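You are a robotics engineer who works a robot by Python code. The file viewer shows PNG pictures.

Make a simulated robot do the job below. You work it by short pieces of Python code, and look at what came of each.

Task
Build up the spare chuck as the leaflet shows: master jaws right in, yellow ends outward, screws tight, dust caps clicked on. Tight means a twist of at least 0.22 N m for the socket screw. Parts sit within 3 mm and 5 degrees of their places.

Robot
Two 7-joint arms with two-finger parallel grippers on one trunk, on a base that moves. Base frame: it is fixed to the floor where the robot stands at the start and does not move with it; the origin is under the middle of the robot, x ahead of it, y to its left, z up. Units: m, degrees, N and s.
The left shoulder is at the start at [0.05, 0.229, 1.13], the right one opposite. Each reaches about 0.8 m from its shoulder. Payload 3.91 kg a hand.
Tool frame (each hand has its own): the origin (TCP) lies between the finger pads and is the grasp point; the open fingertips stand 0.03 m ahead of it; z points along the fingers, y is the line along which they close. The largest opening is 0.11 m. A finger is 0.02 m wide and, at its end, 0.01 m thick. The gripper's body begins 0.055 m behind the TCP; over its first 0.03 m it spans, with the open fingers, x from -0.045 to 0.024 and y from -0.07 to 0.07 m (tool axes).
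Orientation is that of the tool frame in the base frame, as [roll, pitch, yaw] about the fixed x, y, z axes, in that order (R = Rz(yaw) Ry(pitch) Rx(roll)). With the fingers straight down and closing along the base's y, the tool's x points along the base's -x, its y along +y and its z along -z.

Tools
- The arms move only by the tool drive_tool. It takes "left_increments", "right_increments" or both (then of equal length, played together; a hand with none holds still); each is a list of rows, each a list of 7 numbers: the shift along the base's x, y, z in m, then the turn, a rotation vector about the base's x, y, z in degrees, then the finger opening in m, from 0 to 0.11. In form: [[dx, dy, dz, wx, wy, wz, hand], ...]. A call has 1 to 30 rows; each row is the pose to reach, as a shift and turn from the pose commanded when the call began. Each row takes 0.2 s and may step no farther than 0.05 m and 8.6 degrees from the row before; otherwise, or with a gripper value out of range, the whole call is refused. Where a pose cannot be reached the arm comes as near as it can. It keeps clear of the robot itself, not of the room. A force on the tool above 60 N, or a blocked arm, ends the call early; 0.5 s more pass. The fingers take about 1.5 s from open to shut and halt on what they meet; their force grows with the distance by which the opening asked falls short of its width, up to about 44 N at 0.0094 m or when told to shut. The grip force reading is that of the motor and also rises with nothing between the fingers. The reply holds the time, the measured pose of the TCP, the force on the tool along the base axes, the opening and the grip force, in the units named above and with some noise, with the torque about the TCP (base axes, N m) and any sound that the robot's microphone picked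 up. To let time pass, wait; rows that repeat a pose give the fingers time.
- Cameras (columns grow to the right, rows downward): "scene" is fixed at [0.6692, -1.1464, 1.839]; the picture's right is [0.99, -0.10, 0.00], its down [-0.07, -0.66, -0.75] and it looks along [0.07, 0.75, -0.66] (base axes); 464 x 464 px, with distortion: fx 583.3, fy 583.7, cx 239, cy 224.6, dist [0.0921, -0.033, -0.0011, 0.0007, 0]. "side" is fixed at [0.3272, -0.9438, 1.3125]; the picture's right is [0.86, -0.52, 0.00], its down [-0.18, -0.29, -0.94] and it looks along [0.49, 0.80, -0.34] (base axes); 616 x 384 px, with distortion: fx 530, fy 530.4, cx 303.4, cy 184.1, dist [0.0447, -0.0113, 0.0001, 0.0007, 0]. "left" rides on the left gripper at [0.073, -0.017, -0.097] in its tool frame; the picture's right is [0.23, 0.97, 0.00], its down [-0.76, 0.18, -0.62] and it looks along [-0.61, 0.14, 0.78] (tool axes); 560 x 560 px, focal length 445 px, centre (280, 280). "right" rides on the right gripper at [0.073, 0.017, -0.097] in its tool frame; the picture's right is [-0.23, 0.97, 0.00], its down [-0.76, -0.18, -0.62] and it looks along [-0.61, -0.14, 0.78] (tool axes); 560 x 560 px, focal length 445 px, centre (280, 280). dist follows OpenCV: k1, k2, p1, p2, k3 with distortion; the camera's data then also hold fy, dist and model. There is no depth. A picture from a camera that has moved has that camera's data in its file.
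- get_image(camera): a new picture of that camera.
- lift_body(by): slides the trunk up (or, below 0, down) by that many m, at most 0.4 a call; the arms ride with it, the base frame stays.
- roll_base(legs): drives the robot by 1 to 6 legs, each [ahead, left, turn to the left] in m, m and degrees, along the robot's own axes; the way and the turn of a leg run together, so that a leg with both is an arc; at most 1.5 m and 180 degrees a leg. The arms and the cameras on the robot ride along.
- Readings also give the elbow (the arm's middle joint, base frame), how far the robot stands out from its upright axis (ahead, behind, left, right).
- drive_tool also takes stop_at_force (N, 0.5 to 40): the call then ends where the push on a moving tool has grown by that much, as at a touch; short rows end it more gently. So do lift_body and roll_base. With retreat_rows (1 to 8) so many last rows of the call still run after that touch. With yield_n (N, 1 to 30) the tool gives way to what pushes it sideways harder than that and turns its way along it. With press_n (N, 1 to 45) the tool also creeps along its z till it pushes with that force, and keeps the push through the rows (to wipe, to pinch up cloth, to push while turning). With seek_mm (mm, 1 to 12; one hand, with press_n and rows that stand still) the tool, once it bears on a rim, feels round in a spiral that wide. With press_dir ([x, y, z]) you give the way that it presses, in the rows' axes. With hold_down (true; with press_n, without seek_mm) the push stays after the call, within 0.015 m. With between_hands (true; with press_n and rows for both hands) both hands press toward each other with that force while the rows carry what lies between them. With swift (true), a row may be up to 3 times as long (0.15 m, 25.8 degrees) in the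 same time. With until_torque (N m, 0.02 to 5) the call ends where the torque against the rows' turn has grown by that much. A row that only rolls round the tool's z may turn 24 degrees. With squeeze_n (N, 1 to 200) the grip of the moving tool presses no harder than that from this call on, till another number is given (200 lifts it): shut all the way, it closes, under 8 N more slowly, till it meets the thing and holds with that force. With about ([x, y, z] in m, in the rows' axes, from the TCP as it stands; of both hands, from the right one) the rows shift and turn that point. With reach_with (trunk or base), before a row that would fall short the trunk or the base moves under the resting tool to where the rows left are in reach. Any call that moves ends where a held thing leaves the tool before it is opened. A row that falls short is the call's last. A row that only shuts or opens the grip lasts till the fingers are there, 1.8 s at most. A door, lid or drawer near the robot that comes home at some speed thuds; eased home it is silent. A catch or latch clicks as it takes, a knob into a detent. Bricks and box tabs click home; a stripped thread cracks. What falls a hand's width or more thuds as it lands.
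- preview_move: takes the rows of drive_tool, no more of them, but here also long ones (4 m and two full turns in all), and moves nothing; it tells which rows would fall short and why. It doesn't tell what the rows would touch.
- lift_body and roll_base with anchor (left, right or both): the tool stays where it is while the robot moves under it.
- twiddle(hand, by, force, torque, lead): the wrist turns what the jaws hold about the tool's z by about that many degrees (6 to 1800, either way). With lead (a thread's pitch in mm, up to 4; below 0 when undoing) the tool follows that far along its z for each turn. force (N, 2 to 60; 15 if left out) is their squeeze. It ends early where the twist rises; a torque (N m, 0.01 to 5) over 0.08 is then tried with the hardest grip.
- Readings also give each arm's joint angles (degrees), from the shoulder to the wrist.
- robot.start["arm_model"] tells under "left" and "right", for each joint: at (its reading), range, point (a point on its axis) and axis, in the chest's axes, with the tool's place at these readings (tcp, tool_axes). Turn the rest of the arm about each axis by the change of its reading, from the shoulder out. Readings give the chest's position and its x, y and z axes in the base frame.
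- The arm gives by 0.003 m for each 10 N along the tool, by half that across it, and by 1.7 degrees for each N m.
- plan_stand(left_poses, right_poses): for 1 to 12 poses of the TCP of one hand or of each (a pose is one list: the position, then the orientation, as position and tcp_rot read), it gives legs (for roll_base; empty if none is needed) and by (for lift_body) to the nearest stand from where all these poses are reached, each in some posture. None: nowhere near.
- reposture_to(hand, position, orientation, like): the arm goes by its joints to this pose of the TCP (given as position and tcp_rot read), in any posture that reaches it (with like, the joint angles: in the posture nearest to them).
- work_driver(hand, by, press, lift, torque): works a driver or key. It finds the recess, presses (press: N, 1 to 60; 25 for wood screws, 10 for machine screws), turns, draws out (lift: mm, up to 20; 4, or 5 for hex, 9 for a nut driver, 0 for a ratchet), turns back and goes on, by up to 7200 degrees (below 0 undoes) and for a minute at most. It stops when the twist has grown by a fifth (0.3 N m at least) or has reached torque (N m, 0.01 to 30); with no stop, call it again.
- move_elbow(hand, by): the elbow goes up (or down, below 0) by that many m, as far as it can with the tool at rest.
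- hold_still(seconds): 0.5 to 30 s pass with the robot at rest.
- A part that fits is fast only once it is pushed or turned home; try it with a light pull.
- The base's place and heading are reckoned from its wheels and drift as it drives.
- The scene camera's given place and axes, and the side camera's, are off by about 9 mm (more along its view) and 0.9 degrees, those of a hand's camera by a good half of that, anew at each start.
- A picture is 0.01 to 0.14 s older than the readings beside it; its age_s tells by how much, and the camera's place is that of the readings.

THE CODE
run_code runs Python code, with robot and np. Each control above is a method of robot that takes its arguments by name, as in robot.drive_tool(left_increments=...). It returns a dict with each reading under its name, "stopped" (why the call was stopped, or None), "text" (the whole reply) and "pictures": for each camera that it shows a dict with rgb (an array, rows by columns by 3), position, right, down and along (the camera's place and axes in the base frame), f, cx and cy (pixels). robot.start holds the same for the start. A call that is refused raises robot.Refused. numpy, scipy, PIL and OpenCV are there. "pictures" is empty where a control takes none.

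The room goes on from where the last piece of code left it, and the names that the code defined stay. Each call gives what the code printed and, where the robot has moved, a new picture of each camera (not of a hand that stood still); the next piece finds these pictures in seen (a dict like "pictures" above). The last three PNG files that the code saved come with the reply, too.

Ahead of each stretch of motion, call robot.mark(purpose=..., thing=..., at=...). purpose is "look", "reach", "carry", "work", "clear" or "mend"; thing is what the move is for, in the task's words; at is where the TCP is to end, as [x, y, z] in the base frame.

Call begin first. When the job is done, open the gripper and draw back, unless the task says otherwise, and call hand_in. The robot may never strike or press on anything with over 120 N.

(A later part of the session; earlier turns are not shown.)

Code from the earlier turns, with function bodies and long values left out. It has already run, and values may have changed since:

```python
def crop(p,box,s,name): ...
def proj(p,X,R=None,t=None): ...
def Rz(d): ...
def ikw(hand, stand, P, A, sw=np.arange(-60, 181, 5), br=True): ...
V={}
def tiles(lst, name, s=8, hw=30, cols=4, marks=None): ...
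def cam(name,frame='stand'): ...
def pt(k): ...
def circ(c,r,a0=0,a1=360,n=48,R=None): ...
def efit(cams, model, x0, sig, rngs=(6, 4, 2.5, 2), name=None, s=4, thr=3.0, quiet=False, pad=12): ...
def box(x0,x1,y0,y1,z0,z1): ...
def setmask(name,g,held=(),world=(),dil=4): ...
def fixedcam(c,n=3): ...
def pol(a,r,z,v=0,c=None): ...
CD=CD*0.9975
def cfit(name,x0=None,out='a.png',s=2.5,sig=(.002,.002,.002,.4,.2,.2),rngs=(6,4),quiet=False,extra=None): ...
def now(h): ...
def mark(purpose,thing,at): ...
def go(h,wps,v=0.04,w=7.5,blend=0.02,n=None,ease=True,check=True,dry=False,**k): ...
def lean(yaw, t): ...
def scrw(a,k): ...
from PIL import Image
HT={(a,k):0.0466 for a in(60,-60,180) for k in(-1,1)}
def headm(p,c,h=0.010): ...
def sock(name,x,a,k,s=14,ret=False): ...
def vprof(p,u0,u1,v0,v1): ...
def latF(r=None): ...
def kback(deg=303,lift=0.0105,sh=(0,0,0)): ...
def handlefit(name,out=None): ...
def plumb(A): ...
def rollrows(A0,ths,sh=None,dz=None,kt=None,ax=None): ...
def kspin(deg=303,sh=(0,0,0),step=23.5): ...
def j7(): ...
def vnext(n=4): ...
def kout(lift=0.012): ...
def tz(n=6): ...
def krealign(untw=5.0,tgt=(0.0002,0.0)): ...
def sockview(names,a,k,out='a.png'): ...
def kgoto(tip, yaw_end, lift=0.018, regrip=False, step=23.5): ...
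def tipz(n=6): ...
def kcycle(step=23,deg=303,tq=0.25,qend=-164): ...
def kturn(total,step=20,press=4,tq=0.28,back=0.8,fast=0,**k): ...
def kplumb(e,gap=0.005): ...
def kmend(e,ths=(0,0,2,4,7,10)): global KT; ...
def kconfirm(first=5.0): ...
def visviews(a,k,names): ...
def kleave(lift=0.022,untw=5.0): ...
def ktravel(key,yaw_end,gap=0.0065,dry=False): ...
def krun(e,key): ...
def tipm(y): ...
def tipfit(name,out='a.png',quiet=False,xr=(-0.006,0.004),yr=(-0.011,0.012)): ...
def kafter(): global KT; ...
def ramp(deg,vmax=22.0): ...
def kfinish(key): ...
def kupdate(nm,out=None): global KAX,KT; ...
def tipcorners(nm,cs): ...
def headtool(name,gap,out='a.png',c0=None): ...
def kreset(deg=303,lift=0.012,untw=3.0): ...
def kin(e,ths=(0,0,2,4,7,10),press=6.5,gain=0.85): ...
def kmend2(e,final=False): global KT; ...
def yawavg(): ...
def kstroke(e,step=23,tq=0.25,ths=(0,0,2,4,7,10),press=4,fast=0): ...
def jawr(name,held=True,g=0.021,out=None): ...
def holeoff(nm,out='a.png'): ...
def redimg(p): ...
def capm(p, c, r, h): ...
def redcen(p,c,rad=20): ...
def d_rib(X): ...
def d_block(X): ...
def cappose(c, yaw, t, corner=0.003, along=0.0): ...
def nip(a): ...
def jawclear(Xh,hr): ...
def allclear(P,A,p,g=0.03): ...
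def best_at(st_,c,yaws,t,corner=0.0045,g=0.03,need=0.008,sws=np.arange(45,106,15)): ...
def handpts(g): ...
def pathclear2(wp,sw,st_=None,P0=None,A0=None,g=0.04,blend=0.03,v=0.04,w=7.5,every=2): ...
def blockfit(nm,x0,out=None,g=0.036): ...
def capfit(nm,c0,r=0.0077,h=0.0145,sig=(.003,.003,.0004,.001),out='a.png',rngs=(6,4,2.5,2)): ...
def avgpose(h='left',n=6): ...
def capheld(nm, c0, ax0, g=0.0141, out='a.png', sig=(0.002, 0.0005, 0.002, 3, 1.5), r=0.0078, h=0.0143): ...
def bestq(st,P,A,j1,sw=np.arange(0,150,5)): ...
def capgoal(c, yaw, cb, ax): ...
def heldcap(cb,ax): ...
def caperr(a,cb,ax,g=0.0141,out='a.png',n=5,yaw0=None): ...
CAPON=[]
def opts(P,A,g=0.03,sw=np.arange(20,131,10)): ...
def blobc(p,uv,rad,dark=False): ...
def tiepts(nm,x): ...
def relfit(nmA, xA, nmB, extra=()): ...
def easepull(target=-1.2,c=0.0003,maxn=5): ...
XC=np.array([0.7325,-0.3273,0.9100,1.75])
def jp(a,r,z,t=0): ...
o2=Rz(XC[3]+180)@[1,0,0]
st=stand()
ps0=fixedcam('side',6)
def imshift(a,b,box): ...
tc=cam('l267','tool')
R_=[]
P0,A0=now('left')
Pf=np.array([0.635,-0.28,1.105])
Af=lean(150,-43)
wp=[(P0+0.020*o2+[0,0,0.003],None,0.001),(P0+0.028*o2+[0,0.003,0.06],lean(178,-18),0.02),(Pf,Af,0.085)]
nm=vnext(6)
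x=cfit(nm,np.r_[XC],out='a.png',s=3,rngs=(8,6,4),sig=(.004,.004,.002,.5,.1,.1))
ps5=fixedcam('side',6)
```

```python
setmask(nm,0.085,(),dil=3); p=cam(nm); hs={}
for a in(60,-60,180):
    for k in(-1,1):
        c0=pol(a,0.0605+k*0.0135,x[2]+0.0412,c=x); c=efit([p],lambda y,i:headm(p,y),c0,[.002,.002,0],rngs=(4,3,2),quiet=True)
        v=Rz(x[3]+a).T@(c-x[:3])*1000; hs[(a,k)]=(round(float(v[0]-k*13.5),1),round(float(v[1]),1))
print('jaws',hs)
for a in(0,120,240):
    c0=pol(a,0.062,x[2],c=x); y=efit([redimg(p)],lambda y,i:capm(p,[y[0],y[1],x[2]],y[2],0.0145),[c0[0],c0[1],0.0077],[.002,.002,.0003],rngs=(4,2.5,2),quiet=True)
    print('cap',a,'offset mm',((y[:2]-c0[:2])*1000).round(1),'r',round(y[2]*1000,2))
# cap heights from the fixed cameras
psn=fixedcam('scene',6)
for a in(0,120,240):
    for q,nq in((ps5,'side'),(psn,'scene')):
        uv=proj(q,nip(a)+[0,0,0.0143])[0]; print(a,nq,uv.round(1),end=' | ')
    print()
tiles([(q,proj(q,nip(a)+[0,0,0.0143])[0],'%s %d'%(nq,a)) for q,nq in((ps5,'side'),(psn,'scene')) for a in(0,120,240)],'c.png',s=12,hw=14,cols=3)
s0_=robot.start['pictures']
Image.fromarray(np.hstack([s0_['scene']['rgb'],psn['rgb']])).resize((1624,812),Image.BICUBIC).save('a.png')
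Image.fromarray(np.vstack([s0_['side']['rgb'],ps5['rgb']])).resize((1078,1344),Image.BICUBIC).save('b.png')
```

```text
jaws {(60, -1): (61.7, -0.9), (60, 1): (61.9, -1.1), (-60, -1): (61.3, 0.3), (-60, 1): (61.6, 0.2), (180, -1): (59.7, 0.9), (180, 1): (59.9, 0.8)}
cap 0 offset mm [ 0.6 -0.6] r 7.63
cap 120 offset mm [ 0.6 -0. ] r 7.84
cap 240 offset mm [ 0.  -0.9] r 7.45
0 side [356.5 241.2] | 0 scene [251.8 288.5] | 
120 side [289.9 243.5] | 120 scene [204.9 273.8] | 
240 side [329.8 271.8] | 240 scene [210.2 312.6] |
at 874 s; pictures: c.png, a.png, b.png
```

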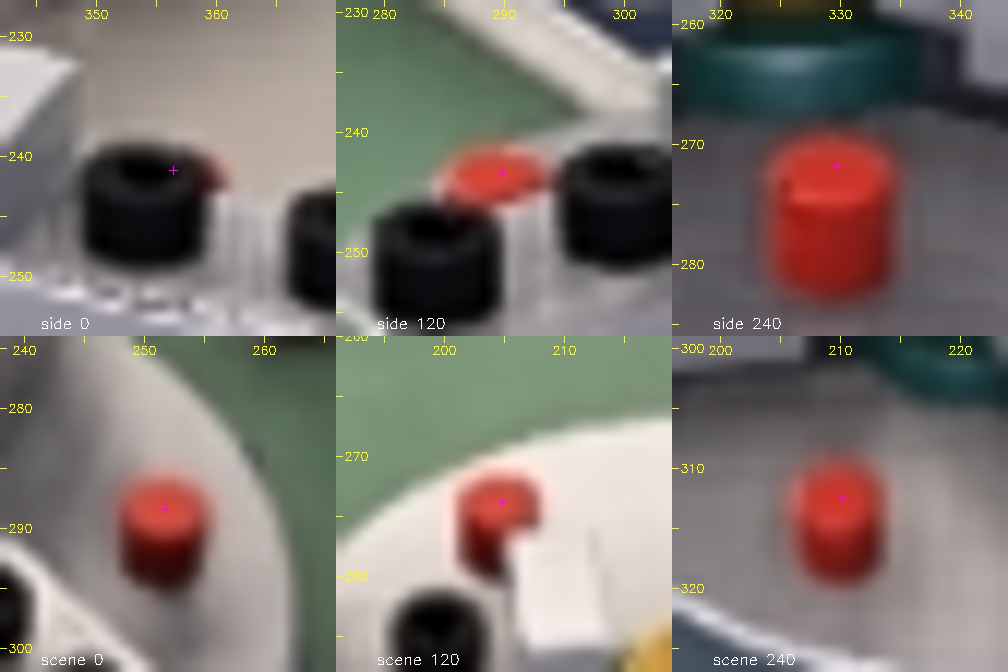

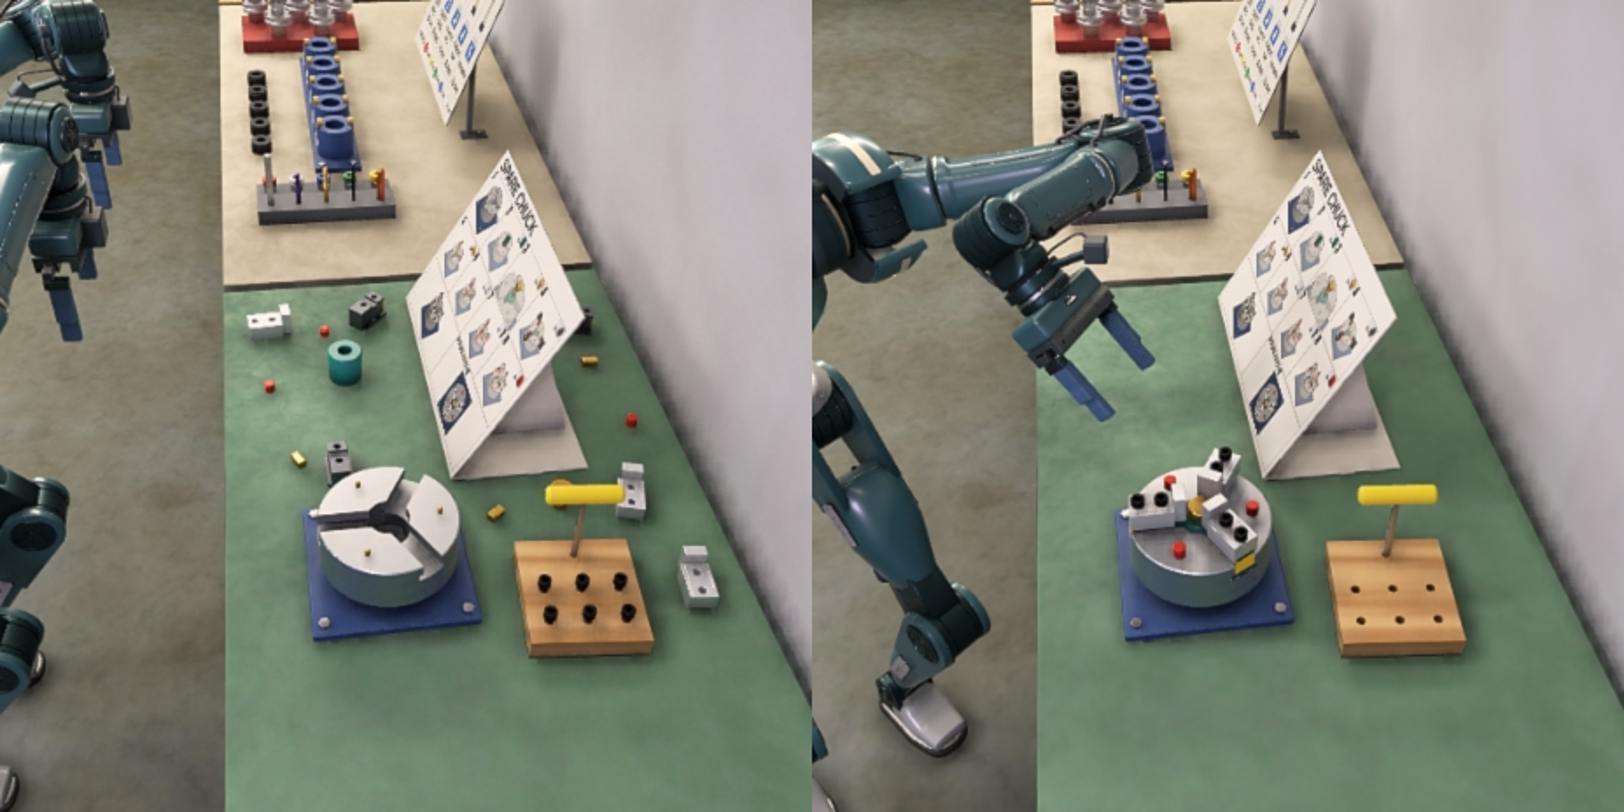

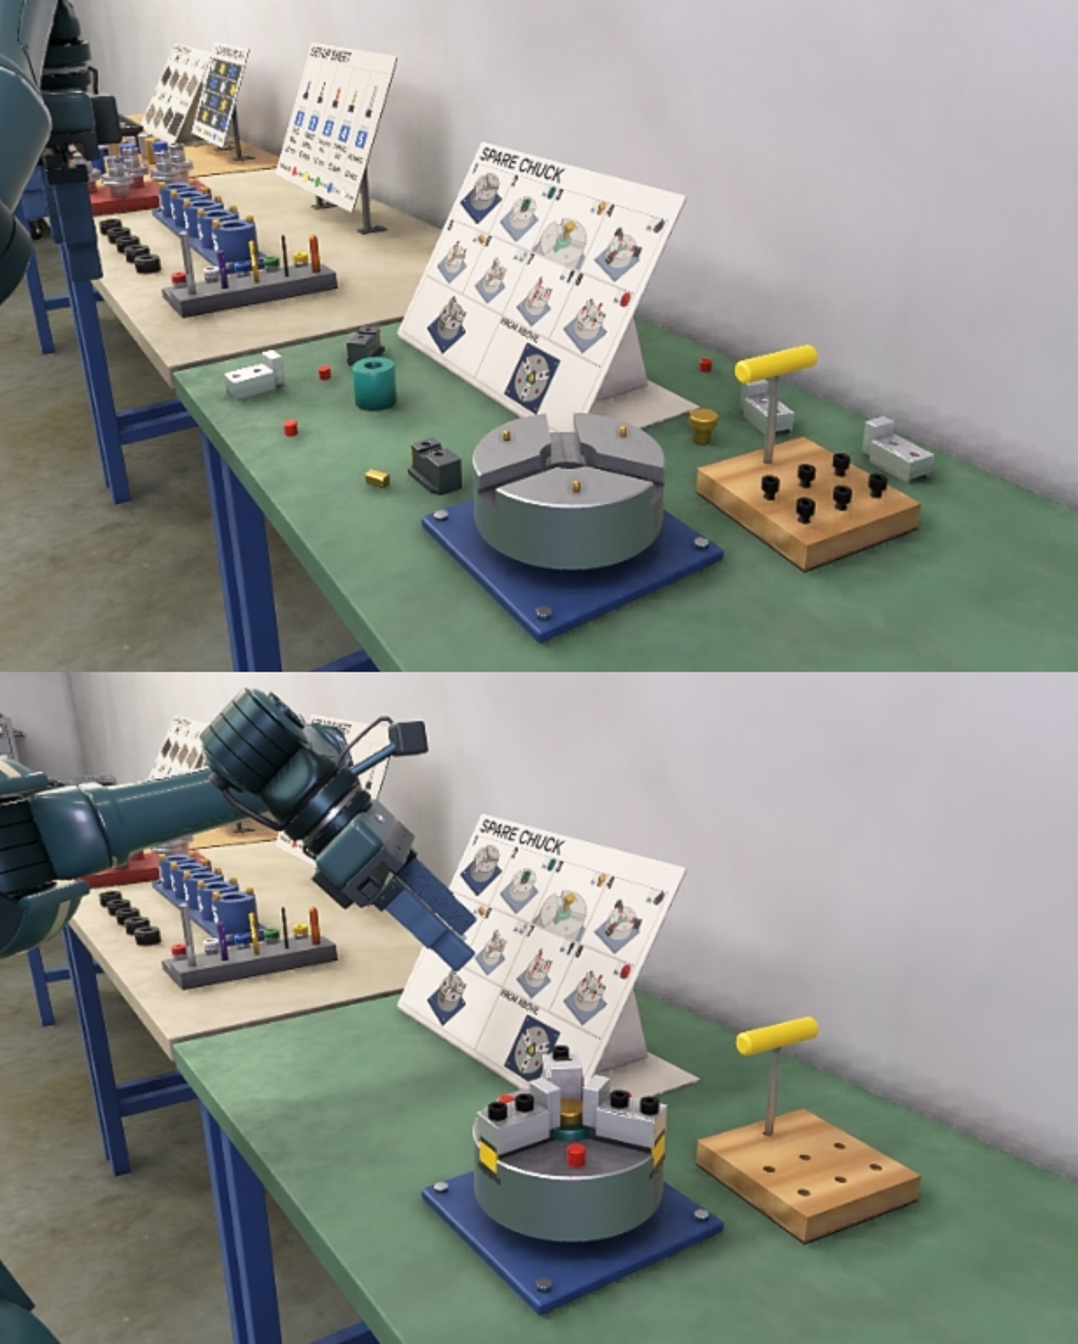

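```python
print('jaw60 side shift px',imshift(ps0,ps5,(313,211,328,221)),imshift(ps0,ps5,(312,219,335,231)),'per mm outward',proj(ps0,jp(60,0.075,0.947))[0]-proj(ps0,jp(60,0.074,0.947))[0])
print('jaw-60',imshift(ps0,ps5,(345,240,361,254)),'jaw180',imshift(ps0,ps5,(293,238,308,253)),'plug',imshift(ps0,ps5,(321,243,333,259)))
print(CD if not hasattr(CD,'keys') else {k:np.round(v,4) for k,v in CD.items()})
ex0=[]
setmask(nm,0.085,(),[scrw(*q) for q in HT]+CAPON+[box(0.016,0.087,-0.018,0.018,0,0.033)@Rz(x[3]+a).T+x[:3] for a in(60,-60,180)]+[box(0.014,0.034,-0.016,0.016,0,0.05)@Rz(x[3]+a).T+x[:3] for a in(60,-60,180)],dil=2)
x2=cfit(nm,np.r_[x[:2],0.910,x[3]],out='a.png',s=3,rngs=(4,3),sig=(.003,.003,.002,.5,.1,.1),extra=ex0)
setmask(nm,0.085,(),dil=3); p=cam(nm); hs={}
for a in(60,-60,180):
    for k in(-1,1):
        c0=pol(a,0.0605+k*0.0135,x2[2]+0.0412,c=x2); c=efit([p],lambda y,i:headm(p,y),c0,[.002,.002,0],rngs=(4,3,2),quiet=True)
        v=Rz(x2[3]+a).T@(c-x2[:3])*1000; hs[(a,k)]=(round(float(v[0]-k*13.5),1),round(float(v[1]),1))
print('jaws',hs)
```

```text
jaw60 side shift px [ 0.0118 -0.1779] [-0.0207 -0.3078] per mm outward [-0.0471 -0.2491]
jaw-60 [-0.4971 -0.1431] jaw180 [ 0.6914 -0.0554] plug [-0.2097 -0.3397]
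[ 0.0835  0.0134  0.0258 -0.0219  0.0621  0.0031  0.0082  0.0994 -0.0801  0.085   0.0015]
efit [0.73271, -0.32577, 0.90933, 1.91393, 0.02141, 0.00214] sd [0.0002, 0.00025, 0.00072, 0.11205, 0.09477, 0.09921] n 46 med 0.19 in1 1.00
jaws {(60, -1): (61.6, -0.7), (60, 1): (61.7, -0.8), (-60, -1): (61.0, 0.2), (-60, 1): (61.3, 0.2), (180, -1): (59.8, 0.8), (180, 1): (59.9, 0.7)}
at 874 s; pictures: a.png
```

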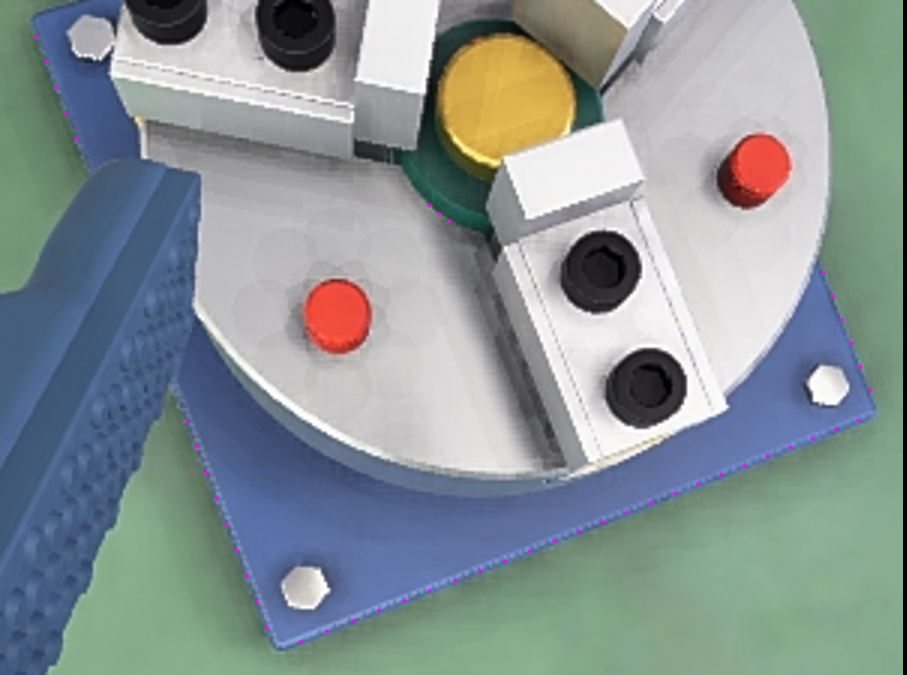

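Request:
hand_in()

```text
Handed in.
```

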